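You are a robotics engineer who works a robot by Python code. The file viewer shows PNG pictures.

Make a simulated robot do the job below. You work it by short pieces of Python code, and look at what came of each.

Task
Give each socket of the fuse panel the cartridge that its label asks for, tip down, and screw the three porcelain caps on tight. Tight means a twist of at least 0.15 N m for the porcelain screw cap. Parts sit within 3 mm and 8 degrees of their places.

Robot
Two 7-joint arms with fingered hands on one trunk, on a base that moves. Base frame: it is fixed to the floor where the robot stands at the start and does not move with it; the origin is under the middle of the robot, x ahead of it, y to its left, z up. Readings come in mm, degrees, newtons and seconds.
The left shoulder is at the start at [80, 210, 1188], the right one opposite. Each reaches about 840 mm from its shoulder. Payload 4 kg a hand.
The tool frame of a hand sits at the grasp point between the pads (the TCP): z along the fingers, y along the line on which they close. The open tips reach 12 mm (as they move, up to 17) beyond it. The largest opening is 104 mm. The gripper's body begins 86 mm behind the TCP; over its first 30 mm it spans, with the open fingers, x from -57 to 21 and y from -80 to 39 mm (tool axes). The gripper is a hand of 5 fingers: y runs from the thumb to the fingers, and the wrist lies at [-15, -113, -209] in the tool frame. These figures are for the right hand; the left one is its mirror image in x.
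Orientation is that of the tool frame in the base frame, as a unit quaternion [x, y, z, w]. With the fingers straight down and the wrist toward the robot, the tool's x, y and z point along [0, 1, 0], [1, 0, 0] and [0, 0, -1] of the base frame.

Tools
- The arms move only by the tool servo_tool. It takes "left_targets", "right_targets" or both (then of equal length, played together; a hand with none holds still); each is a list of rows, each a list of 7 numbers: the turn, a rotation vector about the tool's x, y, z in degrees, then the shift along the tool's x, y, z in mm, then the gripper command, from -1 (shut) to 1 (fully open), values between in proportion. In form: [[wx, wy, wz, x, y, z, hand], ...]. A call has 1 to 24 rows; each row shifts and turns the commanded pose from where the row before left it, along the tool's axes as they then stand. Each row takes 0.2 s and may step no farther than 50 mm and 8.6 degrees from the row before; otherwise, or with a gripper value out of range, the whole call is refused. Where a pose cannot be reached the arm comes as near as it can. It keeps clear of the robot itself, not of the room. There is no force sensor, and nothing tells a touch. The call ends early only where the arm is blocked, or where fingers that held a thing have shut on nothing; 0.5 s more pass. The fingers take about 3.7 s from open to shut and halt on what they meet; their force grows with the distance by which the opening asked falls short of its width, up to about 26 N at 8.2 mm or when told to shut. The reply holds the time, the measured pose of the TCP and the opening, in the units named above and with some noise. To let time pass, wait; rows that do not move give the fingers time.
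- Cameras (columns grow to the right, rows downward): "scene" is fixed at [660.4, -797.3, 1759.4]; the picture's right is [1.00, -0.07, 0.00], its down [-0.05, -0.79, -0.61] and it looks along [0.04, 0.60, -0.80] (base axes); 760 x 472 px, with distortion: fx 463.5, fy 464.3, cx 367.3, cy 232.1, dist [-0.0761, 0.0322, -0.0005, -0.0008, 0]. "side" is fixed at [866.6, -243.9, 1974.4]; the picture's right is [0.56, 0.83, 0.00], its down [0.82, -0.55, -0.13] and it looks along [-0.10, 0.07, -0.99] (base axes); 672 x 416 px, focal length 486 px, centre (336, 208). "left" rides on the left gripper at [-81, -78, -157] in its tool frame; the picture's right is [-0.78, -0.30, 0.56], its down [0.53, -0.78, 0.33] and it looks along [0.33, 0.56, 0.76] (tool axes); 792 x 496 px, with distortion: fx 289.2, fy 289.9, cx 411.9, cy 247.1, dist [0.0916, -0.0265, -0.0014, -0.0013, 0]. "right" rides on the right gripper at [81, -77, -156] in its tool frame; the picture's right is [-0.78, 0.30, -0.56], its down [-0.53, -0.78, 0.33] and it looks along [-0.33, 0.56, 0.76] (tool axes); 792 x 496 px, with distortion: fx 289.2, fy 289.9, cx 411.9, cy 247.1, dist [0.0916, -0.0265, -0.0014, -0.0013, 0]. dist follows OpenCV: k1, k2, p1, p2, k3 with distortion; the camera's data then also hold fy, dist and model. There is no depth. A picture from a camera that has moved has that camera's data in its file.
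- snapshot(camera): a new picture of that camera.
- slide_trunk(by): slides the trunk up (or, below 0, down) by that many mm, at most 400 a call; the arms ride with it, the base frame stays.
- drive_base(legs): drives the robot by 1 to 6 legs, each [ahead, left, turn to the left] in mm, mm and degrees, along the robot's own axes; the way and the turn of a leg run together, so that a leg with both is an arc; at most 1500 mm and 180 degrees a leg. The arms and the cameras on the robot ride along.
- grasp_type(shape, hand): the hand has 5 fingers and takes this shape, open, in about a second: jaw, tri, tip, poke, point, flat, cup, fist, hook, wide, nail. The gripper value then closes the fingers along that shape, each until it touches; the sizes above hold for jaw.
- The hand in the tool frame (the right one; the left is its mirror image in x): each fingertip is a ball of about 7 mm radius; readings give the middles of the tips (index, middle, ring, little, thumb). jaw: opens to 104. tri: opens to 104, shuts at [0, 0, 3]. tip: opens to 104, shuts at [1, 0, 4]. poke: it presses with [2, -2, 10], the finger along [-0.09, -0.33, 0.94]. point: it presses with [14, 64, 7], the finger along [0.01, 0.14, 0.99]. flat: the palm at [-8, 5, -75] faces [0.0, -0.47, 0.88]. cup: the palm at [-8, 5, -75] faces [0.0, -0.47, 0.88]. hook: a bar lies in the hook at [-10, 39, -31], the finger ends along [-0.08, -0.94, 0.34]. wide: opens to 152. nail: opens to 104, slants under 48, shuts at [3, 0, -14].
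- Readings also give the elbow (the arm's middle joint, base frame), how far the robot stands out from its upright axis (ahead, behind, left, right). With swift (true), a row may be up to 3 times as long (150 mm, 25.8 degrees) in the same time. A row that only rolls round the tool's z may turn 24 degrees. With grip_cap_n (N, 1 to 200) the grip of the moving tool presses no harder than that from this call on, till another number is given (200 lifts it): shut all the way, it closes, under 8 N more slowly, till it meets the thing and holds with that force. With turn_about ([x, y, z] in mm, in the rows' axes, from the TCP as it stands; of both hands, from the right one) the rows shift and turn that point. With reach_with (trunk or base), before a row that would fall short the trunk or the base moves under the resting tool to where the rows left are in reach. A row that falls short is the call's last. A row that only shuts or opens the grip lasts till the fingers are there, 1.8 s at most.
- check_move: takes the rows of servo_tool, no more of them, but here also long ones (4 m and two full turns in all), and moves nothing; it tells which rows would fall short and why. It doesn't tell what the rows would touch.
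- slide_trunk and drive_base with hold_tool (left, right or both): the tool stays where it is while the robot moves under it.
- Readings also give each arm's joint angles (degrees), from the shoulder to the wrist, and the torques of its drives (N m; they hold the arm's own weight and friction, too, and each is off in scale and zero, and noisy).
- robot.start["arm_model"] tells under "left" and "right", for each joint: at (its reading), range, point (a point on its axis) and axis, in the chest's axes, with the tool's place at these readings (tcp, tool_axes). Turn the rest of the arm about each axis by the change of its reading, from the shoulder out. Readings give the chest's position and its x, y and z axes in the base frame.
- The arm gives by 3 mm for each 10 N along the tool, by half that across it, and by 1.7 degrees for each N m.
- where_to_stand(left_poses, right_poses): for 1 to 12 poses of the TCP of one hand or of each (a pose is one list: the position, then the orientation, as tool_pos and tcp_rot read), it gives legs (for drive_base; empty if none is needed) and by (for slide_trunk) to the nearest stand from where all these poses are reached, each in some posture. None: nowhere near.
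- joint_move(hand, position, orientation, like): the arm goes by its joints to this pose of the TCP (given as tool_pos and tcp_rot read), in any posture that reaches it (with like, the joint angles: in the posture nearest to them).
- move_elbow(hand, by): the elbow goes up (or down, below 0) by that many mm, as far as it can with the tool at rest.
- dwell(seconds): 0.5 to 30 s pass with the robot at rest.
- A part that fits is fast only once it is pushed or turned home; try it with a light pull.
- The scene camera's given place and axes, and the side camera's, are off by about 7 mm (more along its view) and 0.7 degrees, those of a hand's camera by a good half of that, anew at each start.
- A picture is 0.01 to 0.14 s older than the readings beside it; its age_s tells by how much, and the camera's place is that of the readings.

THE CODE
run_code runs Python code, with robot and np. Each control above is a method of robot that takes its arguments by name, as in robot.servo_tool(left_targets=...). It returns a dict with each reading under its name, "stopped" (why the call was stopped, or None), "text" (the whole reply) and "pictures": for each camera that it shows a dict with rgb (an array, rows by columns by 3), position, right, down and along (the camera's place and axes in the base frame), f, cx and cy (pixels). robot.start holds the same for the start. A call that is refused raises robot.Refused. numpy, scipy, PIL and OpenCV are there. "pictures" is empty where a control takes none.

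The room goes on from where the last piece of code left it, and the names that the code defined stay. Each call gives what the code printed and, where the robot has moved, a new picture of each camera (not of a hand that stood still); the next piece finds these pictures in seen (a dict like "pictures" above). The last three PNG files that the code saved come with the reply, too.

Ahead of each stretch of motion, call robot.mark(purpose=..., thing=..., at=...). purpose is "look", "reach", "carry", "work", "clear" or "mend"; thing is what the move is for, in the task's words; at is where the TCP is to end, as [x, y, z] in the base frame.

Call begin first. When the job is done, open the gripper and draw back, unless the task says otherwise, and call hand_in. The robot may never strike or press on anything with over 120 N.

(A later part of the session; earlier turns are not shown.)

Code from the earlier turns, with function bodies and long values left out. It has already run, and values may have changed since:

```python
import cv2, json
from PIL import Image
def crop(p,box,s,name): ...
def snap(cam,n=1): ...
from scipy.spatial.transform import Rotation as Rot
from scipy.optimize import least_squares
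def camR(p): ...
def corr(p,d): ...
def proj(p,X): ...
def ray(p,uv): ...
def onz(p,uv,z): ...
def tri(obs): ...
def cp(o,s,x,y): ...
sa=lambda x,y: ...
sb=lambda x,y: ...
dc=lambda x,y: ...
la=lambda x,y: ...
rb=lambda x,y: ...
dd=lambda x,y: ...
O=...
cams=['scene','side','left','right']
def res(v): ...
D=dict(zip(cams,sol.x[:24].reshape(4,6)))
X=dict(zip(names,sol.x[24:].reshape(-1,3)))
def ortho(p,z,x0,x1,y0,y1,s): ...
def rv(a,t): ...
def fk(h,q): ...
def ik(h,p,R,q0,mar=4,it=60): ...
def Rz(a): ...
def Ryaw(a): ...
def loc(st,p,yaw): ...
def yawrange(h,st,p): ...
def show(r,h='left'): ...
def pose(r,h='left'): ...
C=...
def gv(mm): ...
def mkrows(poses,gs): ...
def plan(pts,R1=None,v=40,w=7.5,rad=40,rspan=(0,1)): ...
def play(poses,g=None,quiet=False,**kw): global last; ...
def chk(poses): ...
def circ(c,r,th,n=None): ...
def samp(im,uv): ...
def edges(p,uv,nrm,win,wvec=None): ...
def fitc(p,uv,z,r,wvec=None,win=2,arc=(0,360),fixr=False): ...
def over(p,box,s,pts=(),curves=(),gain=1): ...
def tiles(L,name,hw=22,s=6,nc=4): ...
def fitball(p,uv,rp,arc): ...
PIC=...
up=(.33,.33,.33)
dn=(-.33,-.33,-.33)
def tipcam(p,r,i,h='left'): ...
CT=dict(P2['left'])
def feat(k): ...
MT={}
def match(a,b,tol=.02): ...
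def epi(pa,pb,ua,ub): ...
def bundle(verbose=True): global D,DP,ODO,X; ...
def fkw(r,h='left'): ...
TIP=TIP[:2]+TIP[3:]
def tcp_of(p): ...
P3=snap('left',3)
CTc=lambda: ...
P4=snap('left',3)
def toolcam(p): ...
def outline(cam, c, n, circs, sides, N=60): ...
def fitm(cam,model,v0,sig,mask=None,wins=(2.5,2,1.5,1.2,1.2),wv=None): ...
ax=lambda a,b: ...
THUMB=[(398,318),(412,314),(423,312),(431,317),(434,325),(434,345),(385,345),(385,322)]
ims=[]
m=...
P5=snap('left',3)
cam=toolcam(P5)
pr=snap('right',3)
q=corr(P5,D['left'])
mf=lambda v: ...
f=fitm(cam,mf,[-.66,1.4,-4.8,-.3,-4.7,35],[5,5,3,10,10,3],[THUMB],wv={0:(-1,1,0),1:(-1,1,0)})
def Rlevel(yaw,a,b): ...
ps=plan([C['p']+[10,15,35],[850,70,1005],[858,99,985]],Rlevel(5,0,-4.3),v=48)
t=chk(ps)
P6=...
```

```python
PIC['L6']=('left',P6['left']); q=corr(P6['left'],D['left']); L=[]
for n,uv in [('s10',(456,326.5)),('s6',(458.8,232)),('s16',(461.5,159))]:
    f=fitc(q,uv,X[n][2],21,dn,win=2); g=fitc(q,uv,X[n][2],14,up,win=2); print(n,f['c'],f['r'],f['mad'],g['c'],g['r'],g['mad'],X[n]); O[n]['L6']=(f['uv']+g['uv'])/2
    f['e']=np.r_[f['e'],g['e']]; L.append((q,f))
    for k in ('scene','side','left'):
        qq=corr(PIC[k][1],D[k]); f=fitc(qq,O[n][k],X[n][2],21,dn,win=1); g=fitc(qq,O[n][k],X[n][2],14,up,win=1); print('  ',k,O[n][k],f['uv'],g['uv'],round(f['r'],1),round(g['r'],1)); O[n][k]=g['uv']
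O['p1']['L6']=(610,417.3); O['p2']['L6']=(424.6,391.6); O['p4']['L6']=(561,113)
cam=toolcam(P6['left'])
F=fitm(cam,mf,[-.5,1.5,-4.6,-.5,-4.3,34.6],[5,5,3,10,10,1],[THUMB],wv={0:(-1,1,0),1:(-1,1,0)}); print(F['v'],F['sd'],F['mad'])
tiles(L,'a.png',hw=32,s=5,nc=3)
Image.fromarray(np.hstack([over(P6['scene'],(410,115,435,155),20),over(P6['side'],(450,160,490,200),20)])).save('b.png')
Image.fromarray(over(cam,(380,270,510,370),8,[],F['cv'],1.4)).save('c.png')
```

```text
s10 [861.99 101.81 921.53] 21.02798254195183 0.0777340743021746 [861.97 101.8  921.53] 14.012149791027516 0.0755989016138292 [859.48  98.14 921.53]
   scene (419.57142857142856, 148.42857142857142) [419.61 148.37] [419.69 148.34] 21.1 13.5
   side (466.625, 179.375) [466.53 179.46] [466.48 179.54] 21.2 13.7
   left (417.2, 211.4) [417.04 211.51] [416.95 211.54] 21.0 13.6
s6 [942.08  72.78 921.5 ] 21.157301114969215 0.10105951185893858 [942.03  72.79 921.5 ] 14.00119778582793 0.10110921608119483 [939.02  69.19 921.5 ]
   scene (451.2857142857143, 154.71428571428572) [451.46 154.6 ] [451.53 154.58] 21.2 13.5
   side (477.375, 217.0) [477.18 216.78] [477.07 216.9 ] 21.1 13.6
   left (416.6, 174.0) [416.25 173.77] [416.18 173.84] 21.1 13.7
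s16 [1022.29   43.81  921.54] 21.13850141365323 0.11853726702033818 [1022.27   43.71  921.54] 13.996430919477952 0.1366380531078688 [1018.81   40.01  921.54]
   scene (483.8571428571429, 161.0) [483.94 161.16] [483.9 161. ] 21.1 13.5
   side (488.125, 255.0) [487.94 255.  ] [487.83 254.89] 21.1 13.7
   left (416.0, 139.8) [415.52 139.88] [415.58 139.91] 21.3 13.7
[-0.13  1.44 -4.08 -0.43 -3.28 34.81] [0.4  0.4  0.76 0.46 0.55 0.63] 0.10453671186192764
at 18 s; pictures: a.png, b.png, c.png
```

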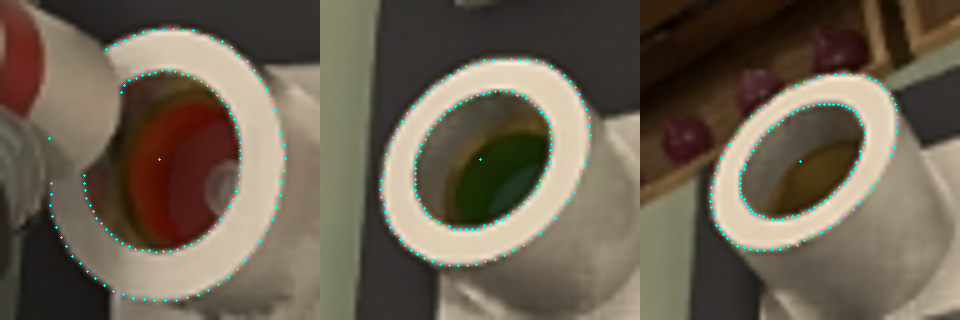

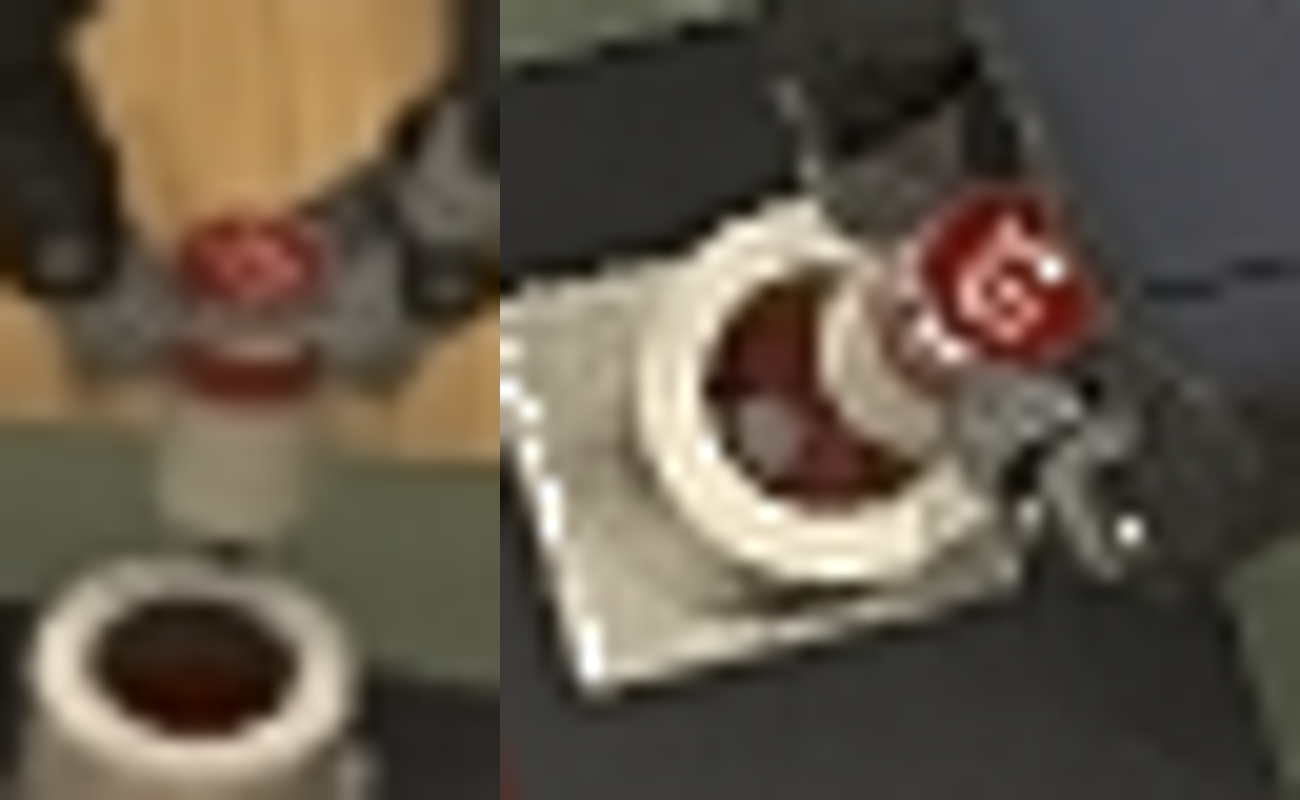

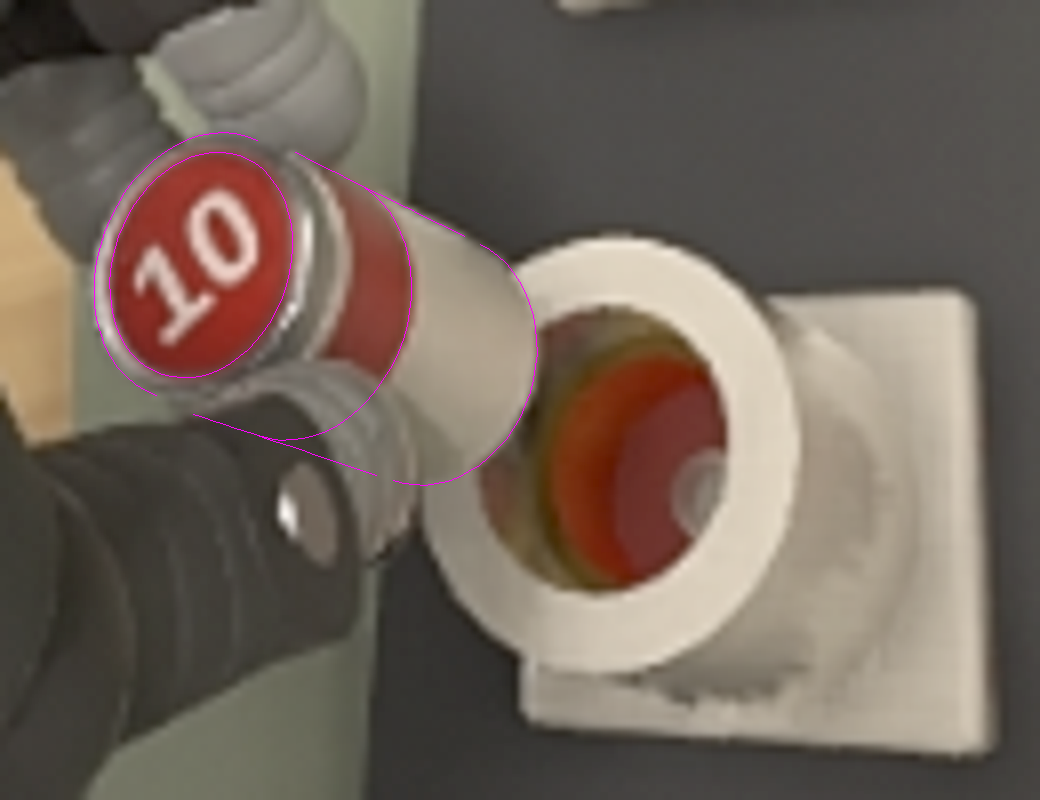

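```python
import inspect
O['h6']={'L6':proj(cam,F['v'][:3])[0],'scene':(410+252/20,115+260/20),'side':(450+(1009-500)/20,160+277/20)}
match('left','L6'); match('L2','L5'); match('L3','L5'); match('scene','L6')
def bundle(verbose=True):
    global D,X,DP,ODO
    names=[n for n in O if len(O[n])>1]; hp=[k for k in PIC if PIC[k][0] in('left','right')]
    X0=np.array([X[n] if n in X else tri([(PIC[k][1],uv) for k,uv in O[n].items()]) for n in names])
    grp=[[i for i,n in enumerate(names) if n in g] for g in (['f10','f20','f6','f25','f16'],['s10','s6','s16'],['cA','cB','cC'],['p1','p2','p3','p4'])]
    obs={k:([i for i,n in enumerate(names) if k in O[n]],np.array([O[n][k] for n in names if k in O[n]])) for k in PIC}
    sg=np.array([1. if n[0]=='p' else .3 for n in names])
    def build(v):
        d=dict(zip(cams,v[:24].reshape(4,6))); od=v[24:27]; dp=dict(zip(hp,v[27:27+6*len(hp)].reshape(-1,6))); Xs=v[27+6*len(hp):].reshape(-1,3); Q={}
        for k,(c,p) in PIC.items():
            q=corr(p,d[c]+dp.get(k,0))
            if k in cams:
                R=Rz(od[2]); o=np.array([263,-134,0.]); q['position']=R@(q['position']-o)+o+[od[0],od[1],0]
                for a in ('right','down','along'): q[a]=R@q[a]
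            Q[k]=q
        return d,od,dp,Xs,Q
    def res(v):
        d,od,dp,Xs,Q=build(v); r=[]
        for k,(ii,uv) in obs.items():
            if ii: r.append(((proj(Q[k],Xs[ii])-uv)/sg[ii][:,None]).ravel())
        r.append(((proj(corr(CT,d['left']),np.array([t for t,u in TIP]))-np.array([u for t,u in TIP]))/1.).ravel())
        for (a,b),(ua,ub) in MT.items():
            e=epi(Q[a],Q[b],ua,ub)*290/.5; r.append(np.sign(e)*np.sqrt(2*np.log1p(e*e/2)))
        for g in grp: r.append((Xs[g,2]-Xs[g,2].mean())/.2)
        r.append((v[:24].reshape(4,6)/np.array([[5,5,8,.45,.45,.45]]*2+[[2.5,2.5,5,.3,.3,.3]]*2)).ravel()); r.append(od/[2,2,.3])
        r.append((np.array(list(dp.values()))/[.9,.9,.9,.12,.12,.12]).ravel())
        return np.concatenate(r)
    v0=np.r_[np.array([D[c] for c in cams]).ravel(),np.zeros(3+6*len(hp)),X0.ravel()]
    s=least_squares(res,v0,max_nfev=10,x_scale='jac'); sd=np.sqrt(np.diag(np.linalg.inv(s.jac.T@s.jac)))
    D,ODO,DP,Xs,Q=build(s.x); X.update(zip(names,Xs))
    print('cost',s.cost,len(s.fun),D,'odo',ODO,'sd left',sd[12:18])
    if verbose:
        print(DP); print('tips',(proj(corr(CT,D['left']),np.array([t for t,u in TIP]))-np.array([u for t,u in TIP])).ravel())
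        for n,x in zip(names,Xs): print(n,x,{k:round(float(np.linalg.norm(proj(Q[k],x)[0]-uv)),1) for k,uv in O[n].items()})
    return Q
Q=bundle(); q=Q['L6']
g=fitm(q,lambda v:[proj(q,circ(X['s10']-[0,0,v[0]],v[1],np.radians(np.linspace(-10,130,30)))),proj(q,circ(X['s10']-[0,0,v[2]],v[1],np.radians(np.linspace(0,110,30)))),proj(q,circ(X['s10']-[0,0,v[2]],v[3],np.radians(np.linspace(-40,150,30))))],[14,12,31,5],[5,2,5,2]); print(g['v'],g['sd'])
Image.fromarray(over(q,(425,295,490,360),12,[g['e']],g['cv'],1.5)).save('a.png')
def held(p,F):
    tp,tR=tcp_of(p); return tp+tR@F['v'][:3], tR@ax(*F['v'][3:5])/np.linalg.norm(ax(*F['v'][3:5]))
def fitfuse(p,v0,w0=(-1,1,0),w1=(-1,1,0),mask=[THUMB],bottom=True):
    cam=toolcam(p); cs=[(0,8.9,0),(14,11,1)]+([(34.8,11,1)] if bottom else [])
    F=fitm(cam,lambda v:outline(cam,v[:3],ax(*v[3:5]),cs,[(5,32 if bottom else 24,11)]),v0[:5],[5,5,3,10,10],mask,wv={0:w0,1:w1}); print('fuse',F['v'],F['sd'],round(F['mad'],2)); return F
def fitsock(p,n,mask=None,dz=1.5):
    q=corr(p,D['left']); th=np.linspace(0,2*np.pi,72)
    G=fitm(q,lambda v:[proj(q,circ(v,21,th)),proj(q,circ(v,14,th))],X[n],[5,5,dz],mask,wins=(4,3,2,1.2,1.2),wv={0:dn,1:up}); print('sock',G['v'],G['sd'],round(G['mad'],2)); return G
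F=fitfuse(P6['left'],F['v']); G=fitsock(P6['left'],'s10'); c,n=held(P6['left'],F); print(c,n,np.degrees(n[:2]),c+50*n,tcp_of(P6['left'])[0])
```

```text
left L6 275 176
L2 L5 386 324
L3 L5 258 194
scene L6 18 1
cost 176.20977067827803 534 {'scene': array([-7.84, -1.74, -0.05, -0.31,  0.38, -0.06]), 'side': array([-0.46, -0.29,  0.58,  0.01, -0.1 , -0.17]), 'left': array([ 1.88, -1.46,  5.25,  0.15,  0.22, -0.33]), 'right': array([ -0.65,  -0.15, -11.63,  -0.14,  -0.02,  -0.06])} odo [ 0.29  0.4  -0.07] sd left [0.59 0.61 2.21 0.13 0.13 0.1 ]
{'left': array([-0.26, -0.24, -0.16,  0.05,  0.01, -0.12]), 'right': array([ 0.23, -0.23, -0.17, -0.  ,  0.05,  0.02]), 'L1': array([-1.09, -0.46,  0.3 , -0.02, -0.03, -0.01]), 'R1': array([-0.31,  0.21, -0.21, -0.02, -0.06, -0.03]), 'L2': array([ 0.64,  0.82,  0.27, -0.03,  0.02, -0.01]), 'L3': array([ 0.88, -0.79,  0.2 ,  0.02,  0.03, -0.02]), 'L5': array([-0.56,  0.51, -0.02, -0.01, -0.03,  0.04]), 'L6': array([ 0.39,  0.26, -0.33, -0.02,  0.01,  0.06])}
tips [ 0.53  0.01 -0.67  0.53  0.36 -0.87]
f16 [ 664.41 -344.49  911.57] {'scene': 0.2, 'side': 0.2, 'right': 0.9, 'L2': 0.3, 'L5': 0.1}
f25 [ 655.47 -393.57  911.69] {'scene': 0.1, 'side': 0.1, 'right': 0.5, 'L1': 0.1, 'L2': 0.2, 'L3': 0.0, 'L5': 0.1}
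f6 [ 646.37 -442.73  911.69] {'scene': 0.2, 'side': 0.2, 'right': 0.1, 'L1': 0.1, 'L3': 0.0, 'L5': 0.0}
f20 [ 637.11 -491.92  911.67] {'scene': 0.1, 'side': 0.1, 'L1': 0.1, 'R1': 0.0, 'L5': 0.1}
f10 [ 627.75 -541.14  911.68] {'scene': 0.1, 'side': 0.1, 'L1': 0.0, 'R1': 0.1, 'L2': 0.1, 'L3': 0.0}
s10 [862.13 102.54 919.95] {'scene': 0.2, 'side': 0.0, 'left': 0.1, 'L6': 0.1}
s6 [942.13  73.34 919.96] {'scene': 0.0, 'side': 0.0, 'left': 0.1, 'L6': 0.1}
s16 [1022.05   44.18  919.98] {'scene': 0.1, 'side': 0.0, 'left': 0.1, 'L6': 0.1}
cA [ 918.69 -143.45  892.97] {'scene': 0.3, 'left': 0.1, 'right': 0.1, 'side': 0.1}
cB [ 866.03 -223.02  892.96] {'scene': 0.3, 'left': 0.1, 'right': 0.2, 'side': 0.2}
cC [ 956.1  -419.89  892.88] {'scene': 0.8, 'right': 0.4, 'side': 0.4}
p1 [785.71  34.55 881.21] {'scene': 0.6, 'side': 0.2, 'left': 0.7, 'L6': 0.3}
p2 [832.43 165.33 881.22] {'scene': 0.6, 'side': 0.5, 'left': 0.9, 'L6': 0.3}
p3 [1085.41   73.01  881.21] {'scene': 0.2, 'side': 0.1}
p4 [1037.49  -56.56  881.21] {'scene': 0.3, 'side': 0.6, 'left': 0.6, 'L6': 0.1}
h6 [862.9  102.25 988.5 ] {'L6': 0.0, 'scene': 0.1, 'side': 0.0}
[11.94 11.74 26.38  4.83] [0.63 0.28 0.59 0.23]
fuse [ 0.2   1.9  -3.66 -0.22 -3.35] [0.4  0.4  0.77 0.34 0.37] 0.11
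sock [862.58 102.58 920.44] [0.22 0.25 0.62] 0.1
[862.55 101.55 990.2 ] [ 0.01 -0.01 -1.  ] [ 0.76 -0.35] [863.21 101.25 940.21] [860.94 101.19 986.41]
at 18 s; pictures: a.png
```

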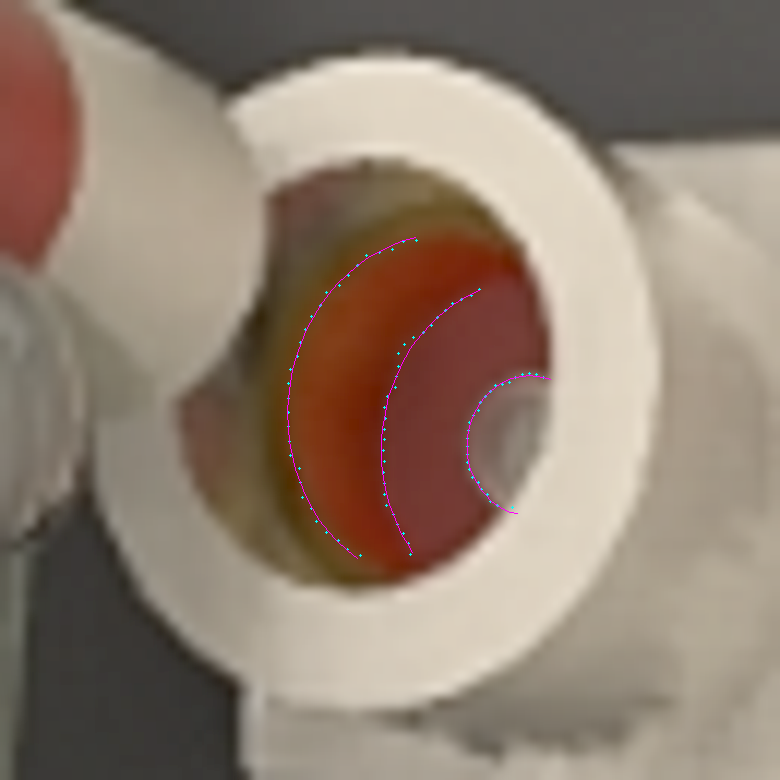

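```python
robot.mark(purpose='carry',thing='10 A cartridge',at=[860,102,933])
r=play(plan([C['p']+[-.5,.8,-41]],Rlevel(5,-.2,-3.5),v=16))
P7=snap('left',3); F=fitfuse(P7,F['v'],bottom=False)
FM=[(390,285),(415,285),(440,298),(440,335),(400,345),(385,320)]
G=fitsock(P7,'s10',[THUMB,[(390,275),(428,275),(428,293),(436,300),(430,325),(390,325)]]); c,n=held(P7,F); print(c,np.degrees(n[:2]),c+45*n-G['v'])
Image.fromarray(over(P7,(380,270,490,360),9,[G['e']],F['cv']+G['cv'],1.2)).save('a.png')
```

```text
t 19.1 stopped None pos [857.9, 101.8, 942.1] open 15.6 eul [-0.06 -3.32  4.87]
  q [28.1, 20.3, 53.5, 105.8, 6.5, -84.3, -34.8] tau [0.42, 5.42, -1.85, 4.3, 0.46, 0.95, 0.07] elbow [548.4, -78.0, 995.0] chest [263.1, -137.1, 1278.3]
  tips [[-7.6, 14.2, 3.8], [8.7, 14.9, 3.0], [24.6, -5.4, -66.2], [36.2, -6.0, -71.3], [0.8, -13.4, 3.3]]
  err [ 0.4  2.  -1.9] [-0.27  0.15 -0.14]
fuse [ 0.26  1.93 -3.62 -0.55 -3.25] [0.52 0.51 0.99 0.63 0.84] 0.1
sock [861.05 102.97 919.39] [0.55 0.49 1.19] 0.1
[858.77 101.07 947.73] [ 0.26 -0.56] [ -2.08  -2.34 -16.65]
at 19 s; pictures: scene, left, side, a.png
```

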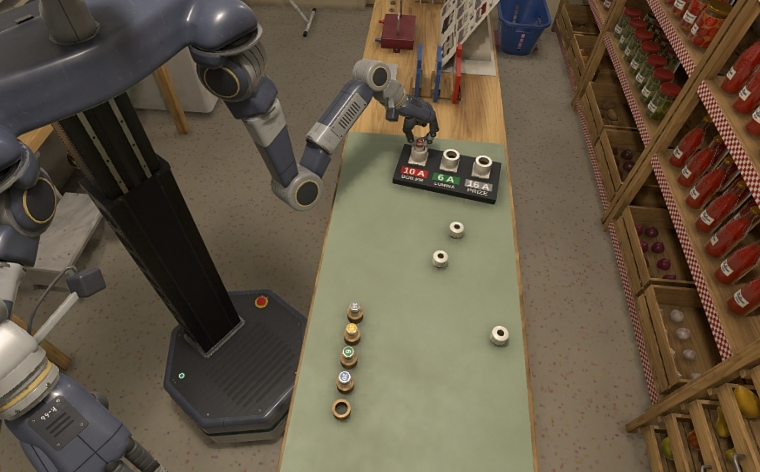

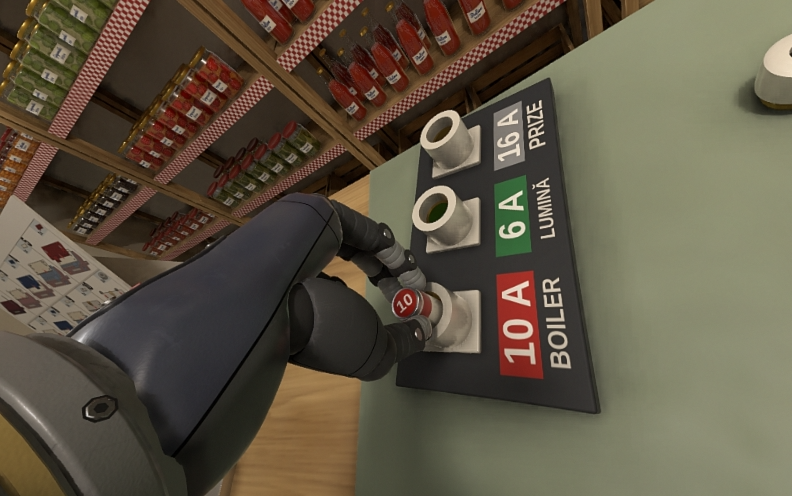

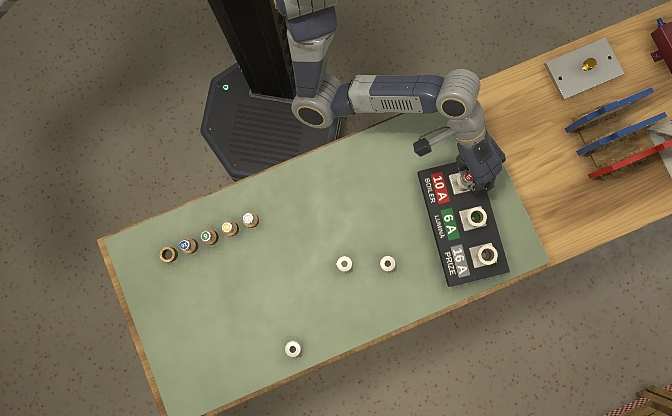

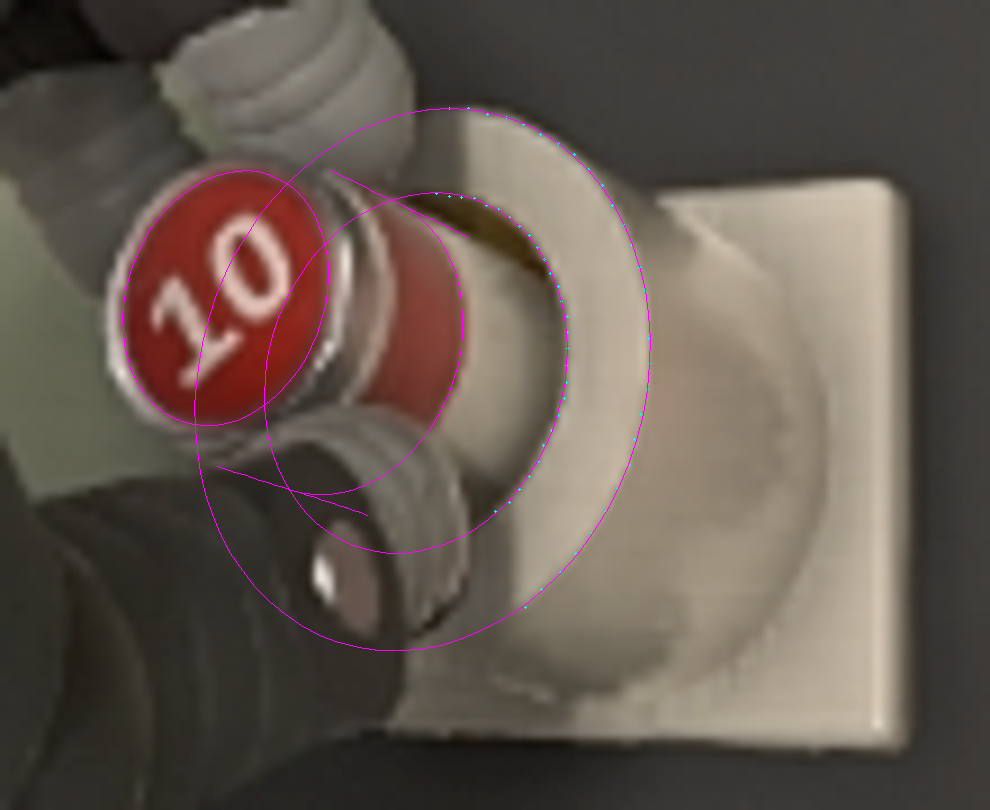

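```python
HOLD=[(385,270),(428,270),(428,293),(436,300),(430,325),(385,325)]
def fitpanel(p,mask=None,use=('s10','s6','s16')):
    q=corr(p,D['left']); th=np.linspace(0,2*np.pi,60)
    mod=lambda v:[proj(q,circ(X[n]+v,rr,th)) for n in use for rr in (21.05,14)]
    G=fitm(q,mod,[0,0,0],[3,3,2],mask,wins=(4,3,2,1.2,1.2),wv={i:(dn if i%2==0 else up) for i in range(6)}); print('panel',G['v'],G['sd'],round(G['mad'],2)); return G
G6=fitpanel(P6['left']); G=fitpanel(P7,[THUMB,HOLD]); print(c-X['s10']-G['v'],c+45*n-X['s10']-G['v'])
QS={k:Q[k] for k in ('scene','side')}
def fixed(k,n=4):
    q=dict(QS[k]); q['rgb']=snap(k,n)['rgb']; return q
L=[]
for k in QS:
    q=fixed(k); f=fitc(q,proj(q,c-G['v'])[0],c[2],8.9,(-1,1,0),win=1.5,fixr=True); L.append((q,f))
print(tri([(q,f['uv']) for q,f in L])-X['s10']); tiles(L,'a.png',hw=16,s=16,nc=2)
```

```text
panel [0.52 0.17 0.38] [0.11 0.07 0.16] 0.1
panel [-0.72  0.86 -1.27] [0.17 0.07 0.17] 0.1
[-2.64 -2.33 29.05] [ -2.44  -2.77 -15.95]
[-1.86 -1.22 27.7 ]
at 19 s; pictures: a.png
```

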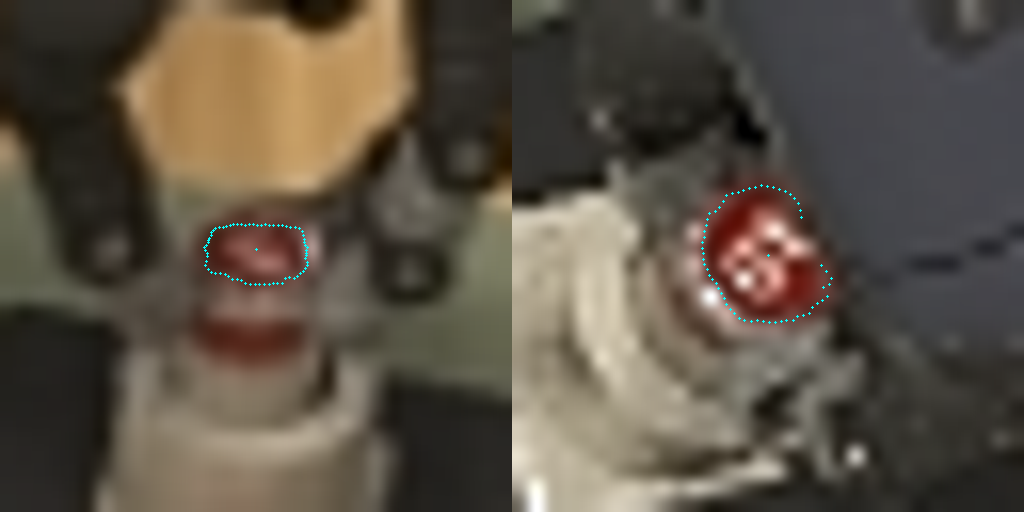

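```python
p0=C['p'].copy()
r=play([(p0+d,C['R']) for d in ([1.4,1.3,-.5],[2.1,1.9,-1.5],[2.1,1.9,-3.5],[2.1,1.9,-6],[2.1,1.9,-8.5],[2.1,1.9,-10])])
P8=snap('left',3); F=fitfuse(P8,F['v'],bottom=False); G=fitpanel(P8,[THUMB,HOLD]); c,n=held(P8,F); print(c-X['s10']-G['v'],np.degrees(n[:2]))
Image.fromarray(over(P8,(380,270,490,360),9,[],[],1.2)).save('a.png')
```

```text
t 20.5 stopped None pos [859.1, 102.6, 938.7] open 15.7 eul [ 0.07 -3.98  4.86]
  q [28.1, 19.9, 53.5, 104.8, 6.9, -82.8, -34.9] tau [0.62, 2.75, -1.11, 1.55, -0.46, 0.14, -0.04] elbow [548.9, -77.7, 991.6] chest [260.1, -138.6, 1277.6]
  tips [[-7.8, 14.4, 3.0], [8.3, 15.0, 2.3], [24.6, -5.4, -66.2], [36.2, -6.0, -71.3], [0.4, -14.6, 3.1]]
  err [-0.5  0.9  4.7] [-0.08 -0.49 -0.14]
fuse [-0.89  0.47 -5.51  2.02 -1.03] [0.5  0.5  0.95 0.62 0.87] 0.1
panel [-0.23  0.21 -0.02] [0.17 0.07 0.16] 0.1
[-2.72 -2.83 26.95] [2.72 2.38]
at 21 s; pictures: scene, left, side, a.png
```

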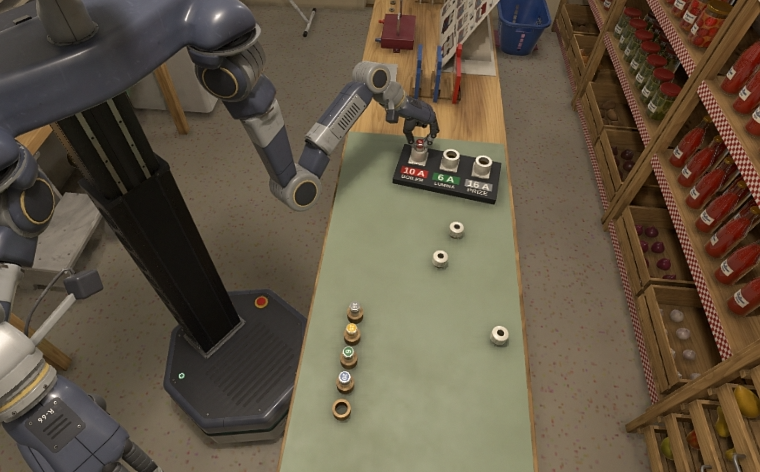

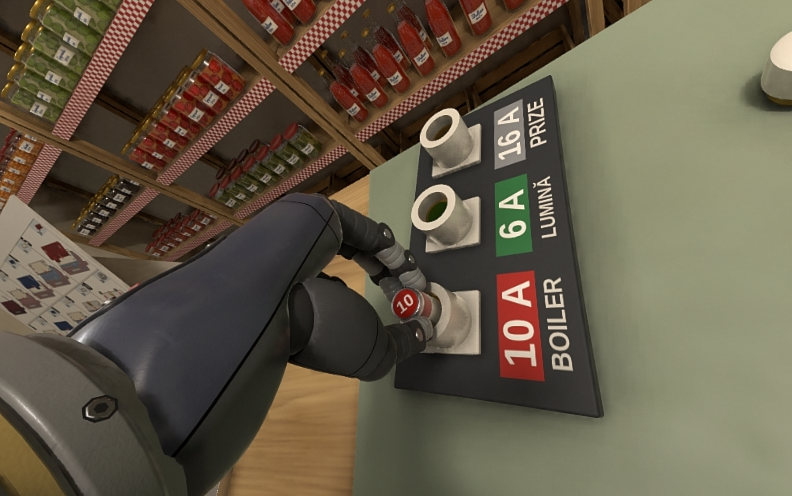

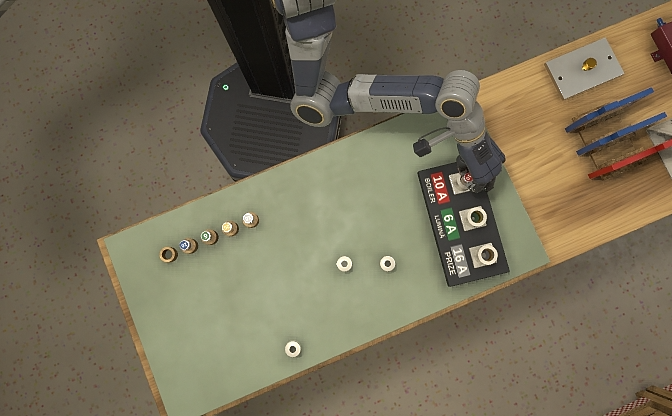

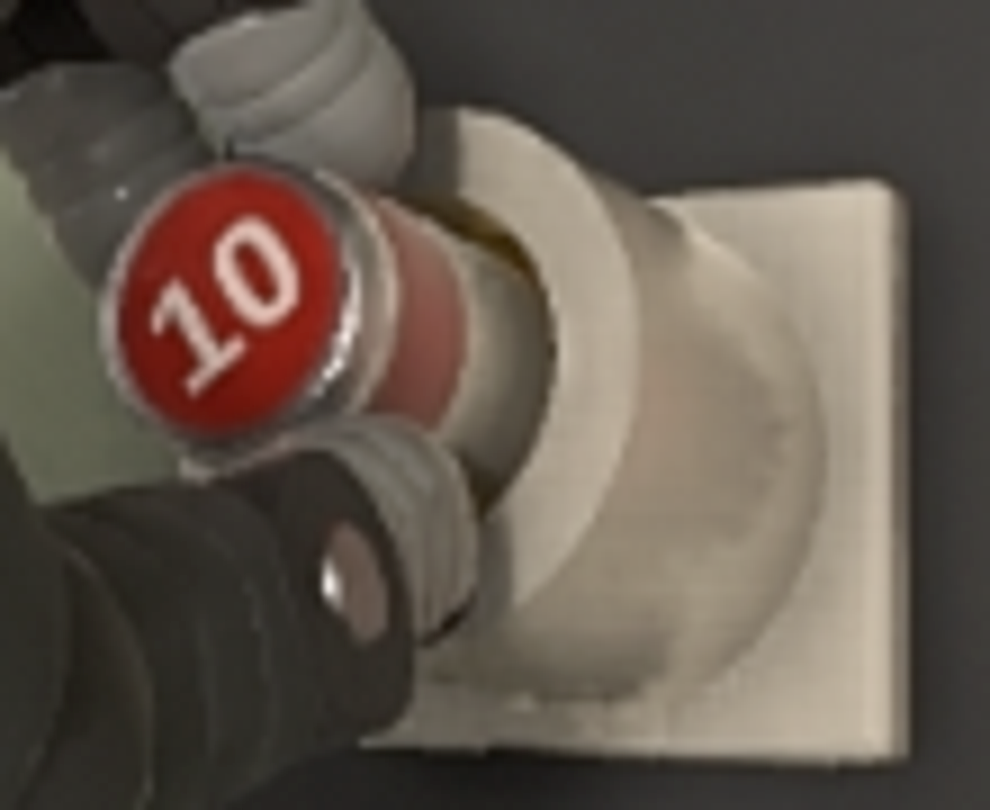

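```python
L=[]
for k in QS:
    q=fixed(k); f=fitc(q,proj(q,c-G['v'])[0],c[2],8.9,(-1,1,0),win=1.5,fixr=True); L.append((q,f))
print(tri([(q,f['uv']) for q,f in L])-X['s10']); tiles(L,'a.png',hw=16,s=16,nc=2)
q=Q['L6']; th=np.linspace(0,2*np.pi,80); ims=[]
for n,box in [('s10',(432,300,482,350)),('s6',(434,207,484,257))]:
    ims.append(over(q,box,12,[proj(q,circ(X[n]-[0,0,d],rr,th)) for d,rr in [(12,14),(12,11.75),(26.4,11.75)]],[],1.8))
Image.fromarray(np.hstack(ims)).save('b.png')
crop(P6['left'],(725,75,792,170),8,'c.png')
```

```text
[-1.42 -0.62 23.85]
at 21 s; pictures: a.png, b.png, c.png
```

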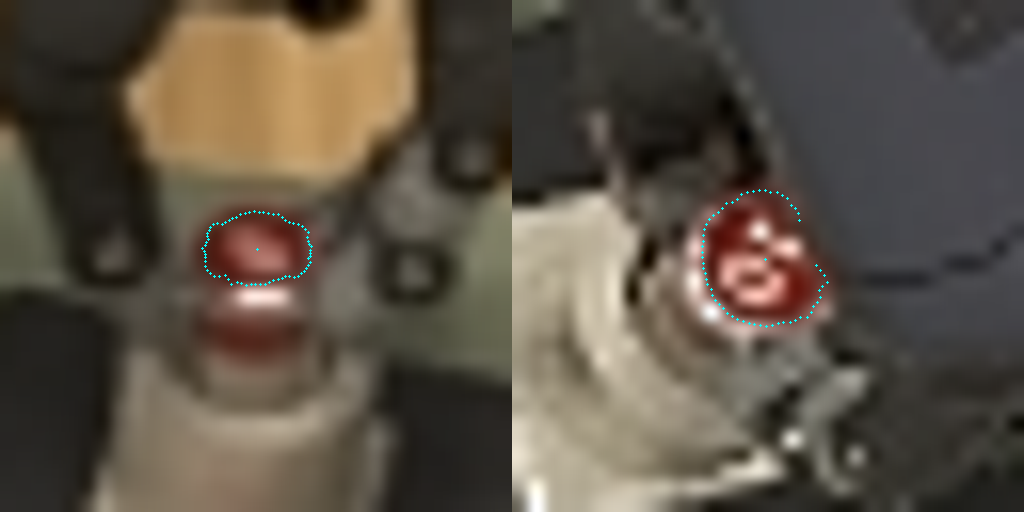

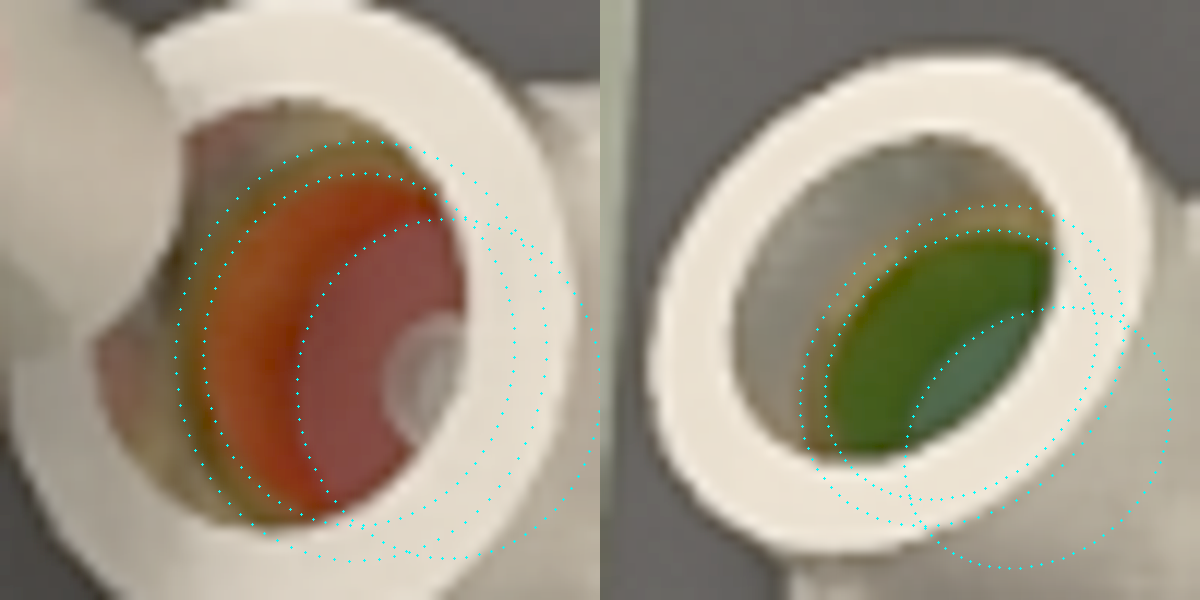

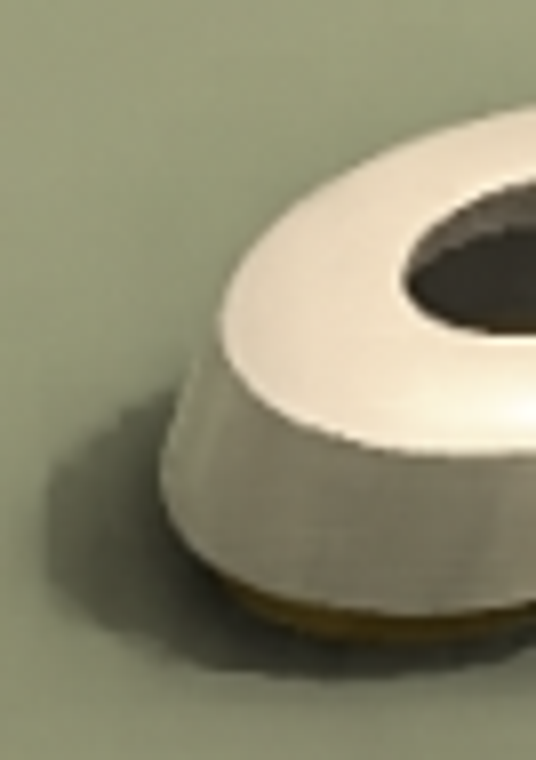

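```python
WV={'f10':((-1,1,0),(-1,1,0)),'f6':((1,0,0),(1,0,0)),'f25':((-.5,0,1),(-.5,0,1)),'f20':((1,0,0),(1,0,-.3)),'f16':(up,up)}
for k,n in [('L2','f10'),('L3','f10'),('L3','f6'),('L5','f6'),('L2','f25'),('L3','f25'),('L5','f25'),('L5','f20'),('L5','f16')]:
    q=Q[k]; z=X[n][2]
    g=fitm(q,lambda v:outline(q,np.r_[v[:2],z],np.array([0,0,-1.]),[(0,v[2],0),(v[3],11,1)],[(5,24,v[4])]),[*X[n][:2],8.9,14,11],[3,3,1,3,1],wv=dict(enumerate(WV[n])),wins=(1.5,1.2,1.2))
    print(k,n,g['v'],g['sd'],round(g['mad'],2))
F3=fitfuse(P3,[0,2,-2,0,0],mask=None,bottom=False); print(np.degrees(held(P3,F3)[1][:2]))
tp,tR=tcp_of(corr(P3,DP['L3'])); print('f10 in tool',tR.T@(X['f10']-tp))
tp,tR=tcp_of(corr(P6['left'],DP['L6'])); print('h6 in tool',tR.T@(X['h6']-tp))
F5=fitfuse(P5,[0,2,-4,0,-4]); F6=fitfuse(P6['left'],[0,2,-4,0,-3.5])
```

```text
L2 f10 [ 627.75 -541.13    8.92   15.06   11.25] [0.09 0.07 0.07 0.37 0.1 ] 0.1
L3 f10 [ 627.8  -541.16    8.91   14.92   11.24] [0.09 0.07 0.06 0.29 0.09] 0.1
L3 f6 [ 646.29 -442.73    8.93   15.3    11.22] [0.11 0.1  0.07 0.21 0.13] 0.11
L5 f6 [ 646.38 -442.75    8.9    15.36   10.75] [0.1  0.11 0.09 0.29 0.12] 0.11
L2 f25 [ 655.27 -393.55    8.66   15.     11.04] [0.1  0.11 0.08 0.22 0.11] 0.1
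L3 f25 [ 655.37 -393.54    8.66   15.11   11.08] [0.1  0.12 0.08 0.18 0.1 ] 0.19
L5 f25 [ 655.41 -393.64    8.62   14.96   11.14] [0.1  0.12 0.08 0.25 0.12] 0.11
L5 f20 [ 637.11 -491.86    8.83   15.18   10.75] [0.12 0.1  0.09 0.36 0.12] 0.1
L5 f16 [ 664.67 -344.59    8.73   14.91   10.77] [0.13 0.17 0.17 0.24 0.14] 0.11
fuse [-0.28  2.17 -2.33 -0.9  -0.88] [0.37 0.34 0.7  0.62 0.59] 0.11
[-1.23 -0.42]
f10 in tool [ 0.85  3.16 -0.29]
h6 in tool [ 1.11  2.75 -2.  ]
fuse [-0.1   2.01 -4.05 -0.26 -4.18] [0.42 0.41 0.8  0.35 0.43] 0.17
fuse [ 0.22  1.91 -3.64 -0.24 -3.34] [0.4  0.39 0.76 0.35 0.37] 0.1
at 21 s; pictures: none, as the robot has not moved
```

```python
for p,z in [(P5,-2),(P6['left'],-2)]:
    cam=toolcam(p)
    g=fitm(cam,lambda v:outline(cam,v[:3],ax(*v[3:5]),[(0,v[6],0),(15.05,11,1),(v[5],11,1)],[(5,32,v[7])]),[1,2.7,z,0,-3,36,8.85,11.05],[5,5,.7,10,10,3,.08,.1],[THUMB],wv={0:(-1,1,0),1:(-1,1,0)}); print(g['v'],g['sd'])
def fitfuse(p,v0,name='f10',mask=[THUMB],bottom=True,dz=1.0):
    cam=toolcam(p); rl={'f10':8.88,'f6':8.9,'f16':8.72}[name]
    mod=lambda v:outline(cam,v[:3],ax(*v[3:5]),[(0,v[5],0),(15.05,11,1)]+([(BL,11,1)] if bottom else []),[(5,32 if bottom else 24,v[6])])
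    F=fitm(cam,mod,[*v0[:5],rl,11.05],[5,5,dz,10,10,.06,.12],mask,wv=dict(enumerate(WV[name]))); print('fuse',F['v'],F['sd'],round(F['mad'],2)); return F
BL=36.05
for p,z,b,mk in [(P3,-.3,False,None),(P6['left'],-2,True,[THUMB]),(P7,-2,False,[THUMB]),(P8,-3,False,[THUMB])]:
    F=fitfuse(p,[.5,2,z,0,-2],bottom=b,mask=mk,dz=.7); c,n=held(p,F)
    if p is P3: print(np.degrees(n[:2])); continue
    G=fitpanel(p,[THUMB,HOLD]); print('  top',c-X['s10']-G['v'],'tilt',np.degrees(n[:2]),'tip',c+50*n-X['s10']-G['v'])
```

```text
[ 0.92  2.98 -2.21  0.56 -2.86 36.81  8.88 11.04] [0.32 0.31 0.59 0.59 0.71 0.81 0.06 0.09]
[ 1.13  2.8  -2.02  0.84 -2.14 37.05  8.87 11.07] [0.32 0.31 0.58 0.59 0.65 0.83 0.06 0.09]
fuse [ 0.76  3.1  -0.49  0.4   0.48  8.88 11.17] [0.3  0.28 0.56 0.64 0.62 0.05 0.08] 0.1
[0.55 0.19]
fuse [ 1.1   2.74 -2.11  0.22 -2.77  8.91 11.06] [0.31 0.3  0.56 0.33 0.35 0.05 0.1 ] 0.1
panel [0.52 0.17 0.39] [0.11 0.07 0.16] 0.1
  top [ 0.77 -0.2  68.37] tilt [1.3  0.13] tip [ 1.9  -0.08 18.38]
fuse [ 1.21  2.84 -1.95  0.37 -2.03  8.88 11.07] [0.32 0.31 0.59 0.68 0.82 0.05 0.11] 0.1
panel [-0.72  0.86 -1.27] [0.17 0.07 0.17] 0.1
  top [-1.72 -1.3  27.43] tilt [1.4  0.47] tip [ -0.5   -0.9  -22.55]
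fuse [ 0.32  1.63 -3.29  2.78  0.3   8.9  11.07] [0.32 0.31 0.59 0.68 0.87 0.05 0.11] 0.1
panel [-0.23  0.21 -0.02] [0.17 0.07 0.16] 0.1
  top [-1.52 -1.51 24.82] tilt [3.97 3.26] tip [  1.95   1.33 -24.98]
at 21 s; pictures: none, as the robot has not moved
```

```python
BL=36.3
def report(sock,name,bottom,v0=None):
    global F,G,PP
    PP=snap('left',3); F=fitfuse(PP,F['v'] if v0 is None else v0,name,bottom=bottom); c,n=held(PP,F); G=fitpanel(PP,[THUMB,HOLD])
    top=c-X[sock]-G['v']; print('  top',top,'tilt',np.degrees(n[:2]),'tip',top+50*n)
    Image.fromarray(over(PP,(380,270,490,360),9,[],F['cv'],1.2)).save('a.png'); return top,n
robot.mark(purpose='mend',thing='10 A cartridge',at=[858.5,101,941])
p0=C['p'].copy()
r=play([(p0+d,C['R']) for d in ([0,0,3.5],[-.4,-.3,7],[-1.2,-1.0,8.5])])
top,n=report('s10','f10',False)
```

```text
t 21.5 stopped None pos [859.4, 101.6, 941.0] open 15.4 eul [ 0.18 -3.25  4.94]
  q [28.3, 20.5, 53.1, 105.4, 6.2, -84.0, -34.8] tau [0.83, 5.21, -1.85, 5.03, 0.46, 0.64, 0.05] elbow [551.3, -79.7, 989.3] chest [263.6, -135.5, 1278.4]
  tips [[-7.8, 14.4, 3.0], [8.3, 15.0, 2.3], [24.6, -5.4, -66.2], [36.2, -6.0, -71.3], [-0.4, -14.2, 2.9]]
  err [ 1.   0.9 -1.5] [-0.04  0.25 -0.06]
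fuse [ 0.65  1.91 -2.58  0.54 -0.67  8.86 11.08] [0.39 0.38 0.73 0.68 0.86 0.05 0.11] 0.1
panel [-1.   -1.14 -1.63] [0.16 0.07 0.16] 0.1
  top [-0.82 -1.26 26.41] tilt [2.52 0.84] tip [  1.38  -0.53 -23.53]
at 21 s; pictures: scene, side, a.png
```

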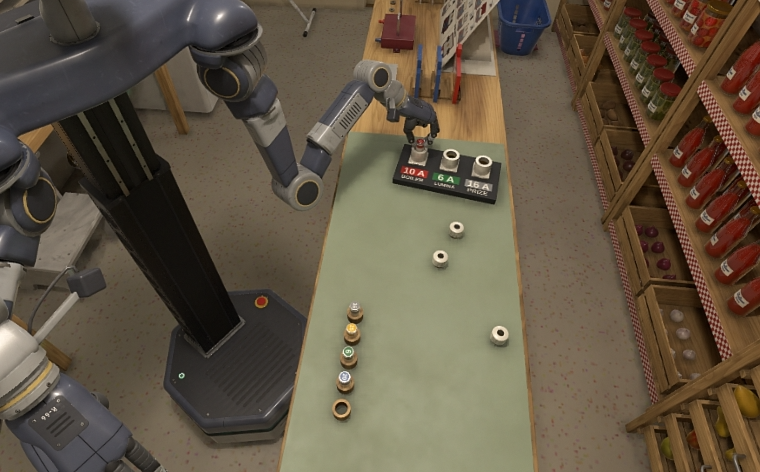

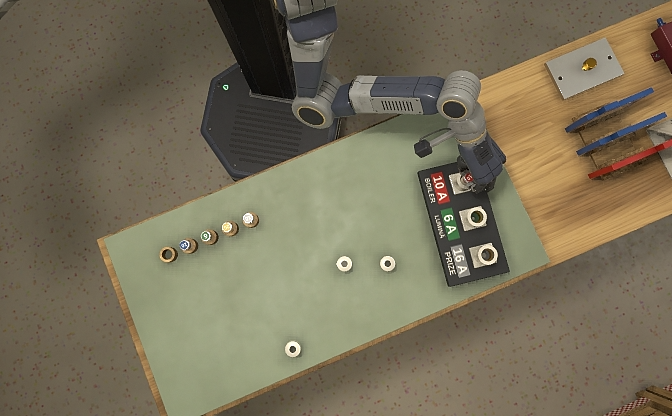

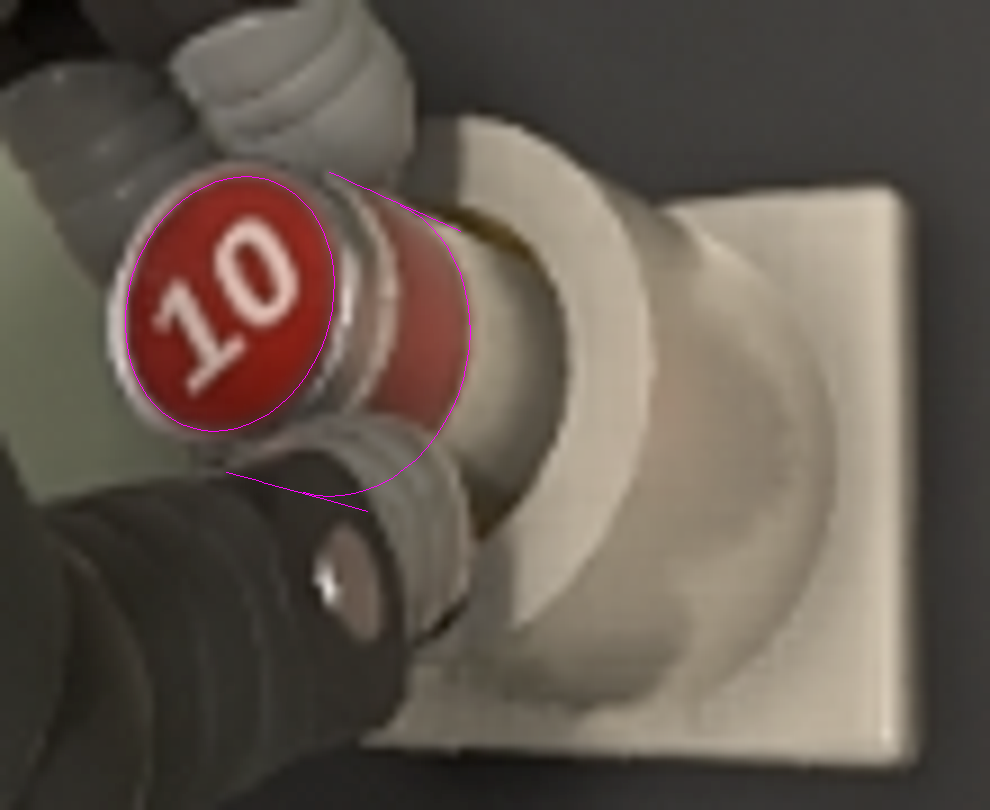

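```python
robot.mark(purpose='carry',thing='10 A cartridge',at=[860,102,935])
p0=C['p'].copy(); Rn=Rlevel(5,.2,-1.5)
r=play([(p0+d,Rn) for d in ([.8,1.1,0],[.8,1.1,-.5],[.8,1.1,-2],[.8,1.1,-3.5],[.8,1.1,-5])])
top,n=report('s10','f10',False)
```

```text
t 22.6 stopped None pos [858.8, 101.9, 936.3] open 15.4 eul [-0.39 -1.44  4.87]
  q [29.2, 21.7, 52.7, 103.9, 4.8, -85.5, -35.1] tau [0.28, 6.09, -1.96, 4.73, 0.54, 0.73, 0.14] elbow [554.9, -79.7, 995.6] chest [263.5, -135.6, 1278.5]
  tips [[-7.8, 14.4, 3.0], [8.3, 15.0, 2.3], [24.6, -5.4, -66.2], [36.2, -6.0, -71.3], [-0.4, -14.2, 2.9]]
  err [-0.4  0.1 -1.2] [-0.19  0.04 -0.14]
fuse [ 0.83  2.11 -2.24  0.38 -0.69  8.87 11.08] [0.39 0.38 0.73 0.68 0.83 0.05 0.11] 0.1
panel [-0.23  1.57 -0.48] [0.18 0.07 0.17] 0.1
  top [-1.16 -0.29 21.03] tilt [0.79 0.06] tip [ -0.46  -0.24 -28.97]
at 23 s; pictures: scene, left, side, a.png
```

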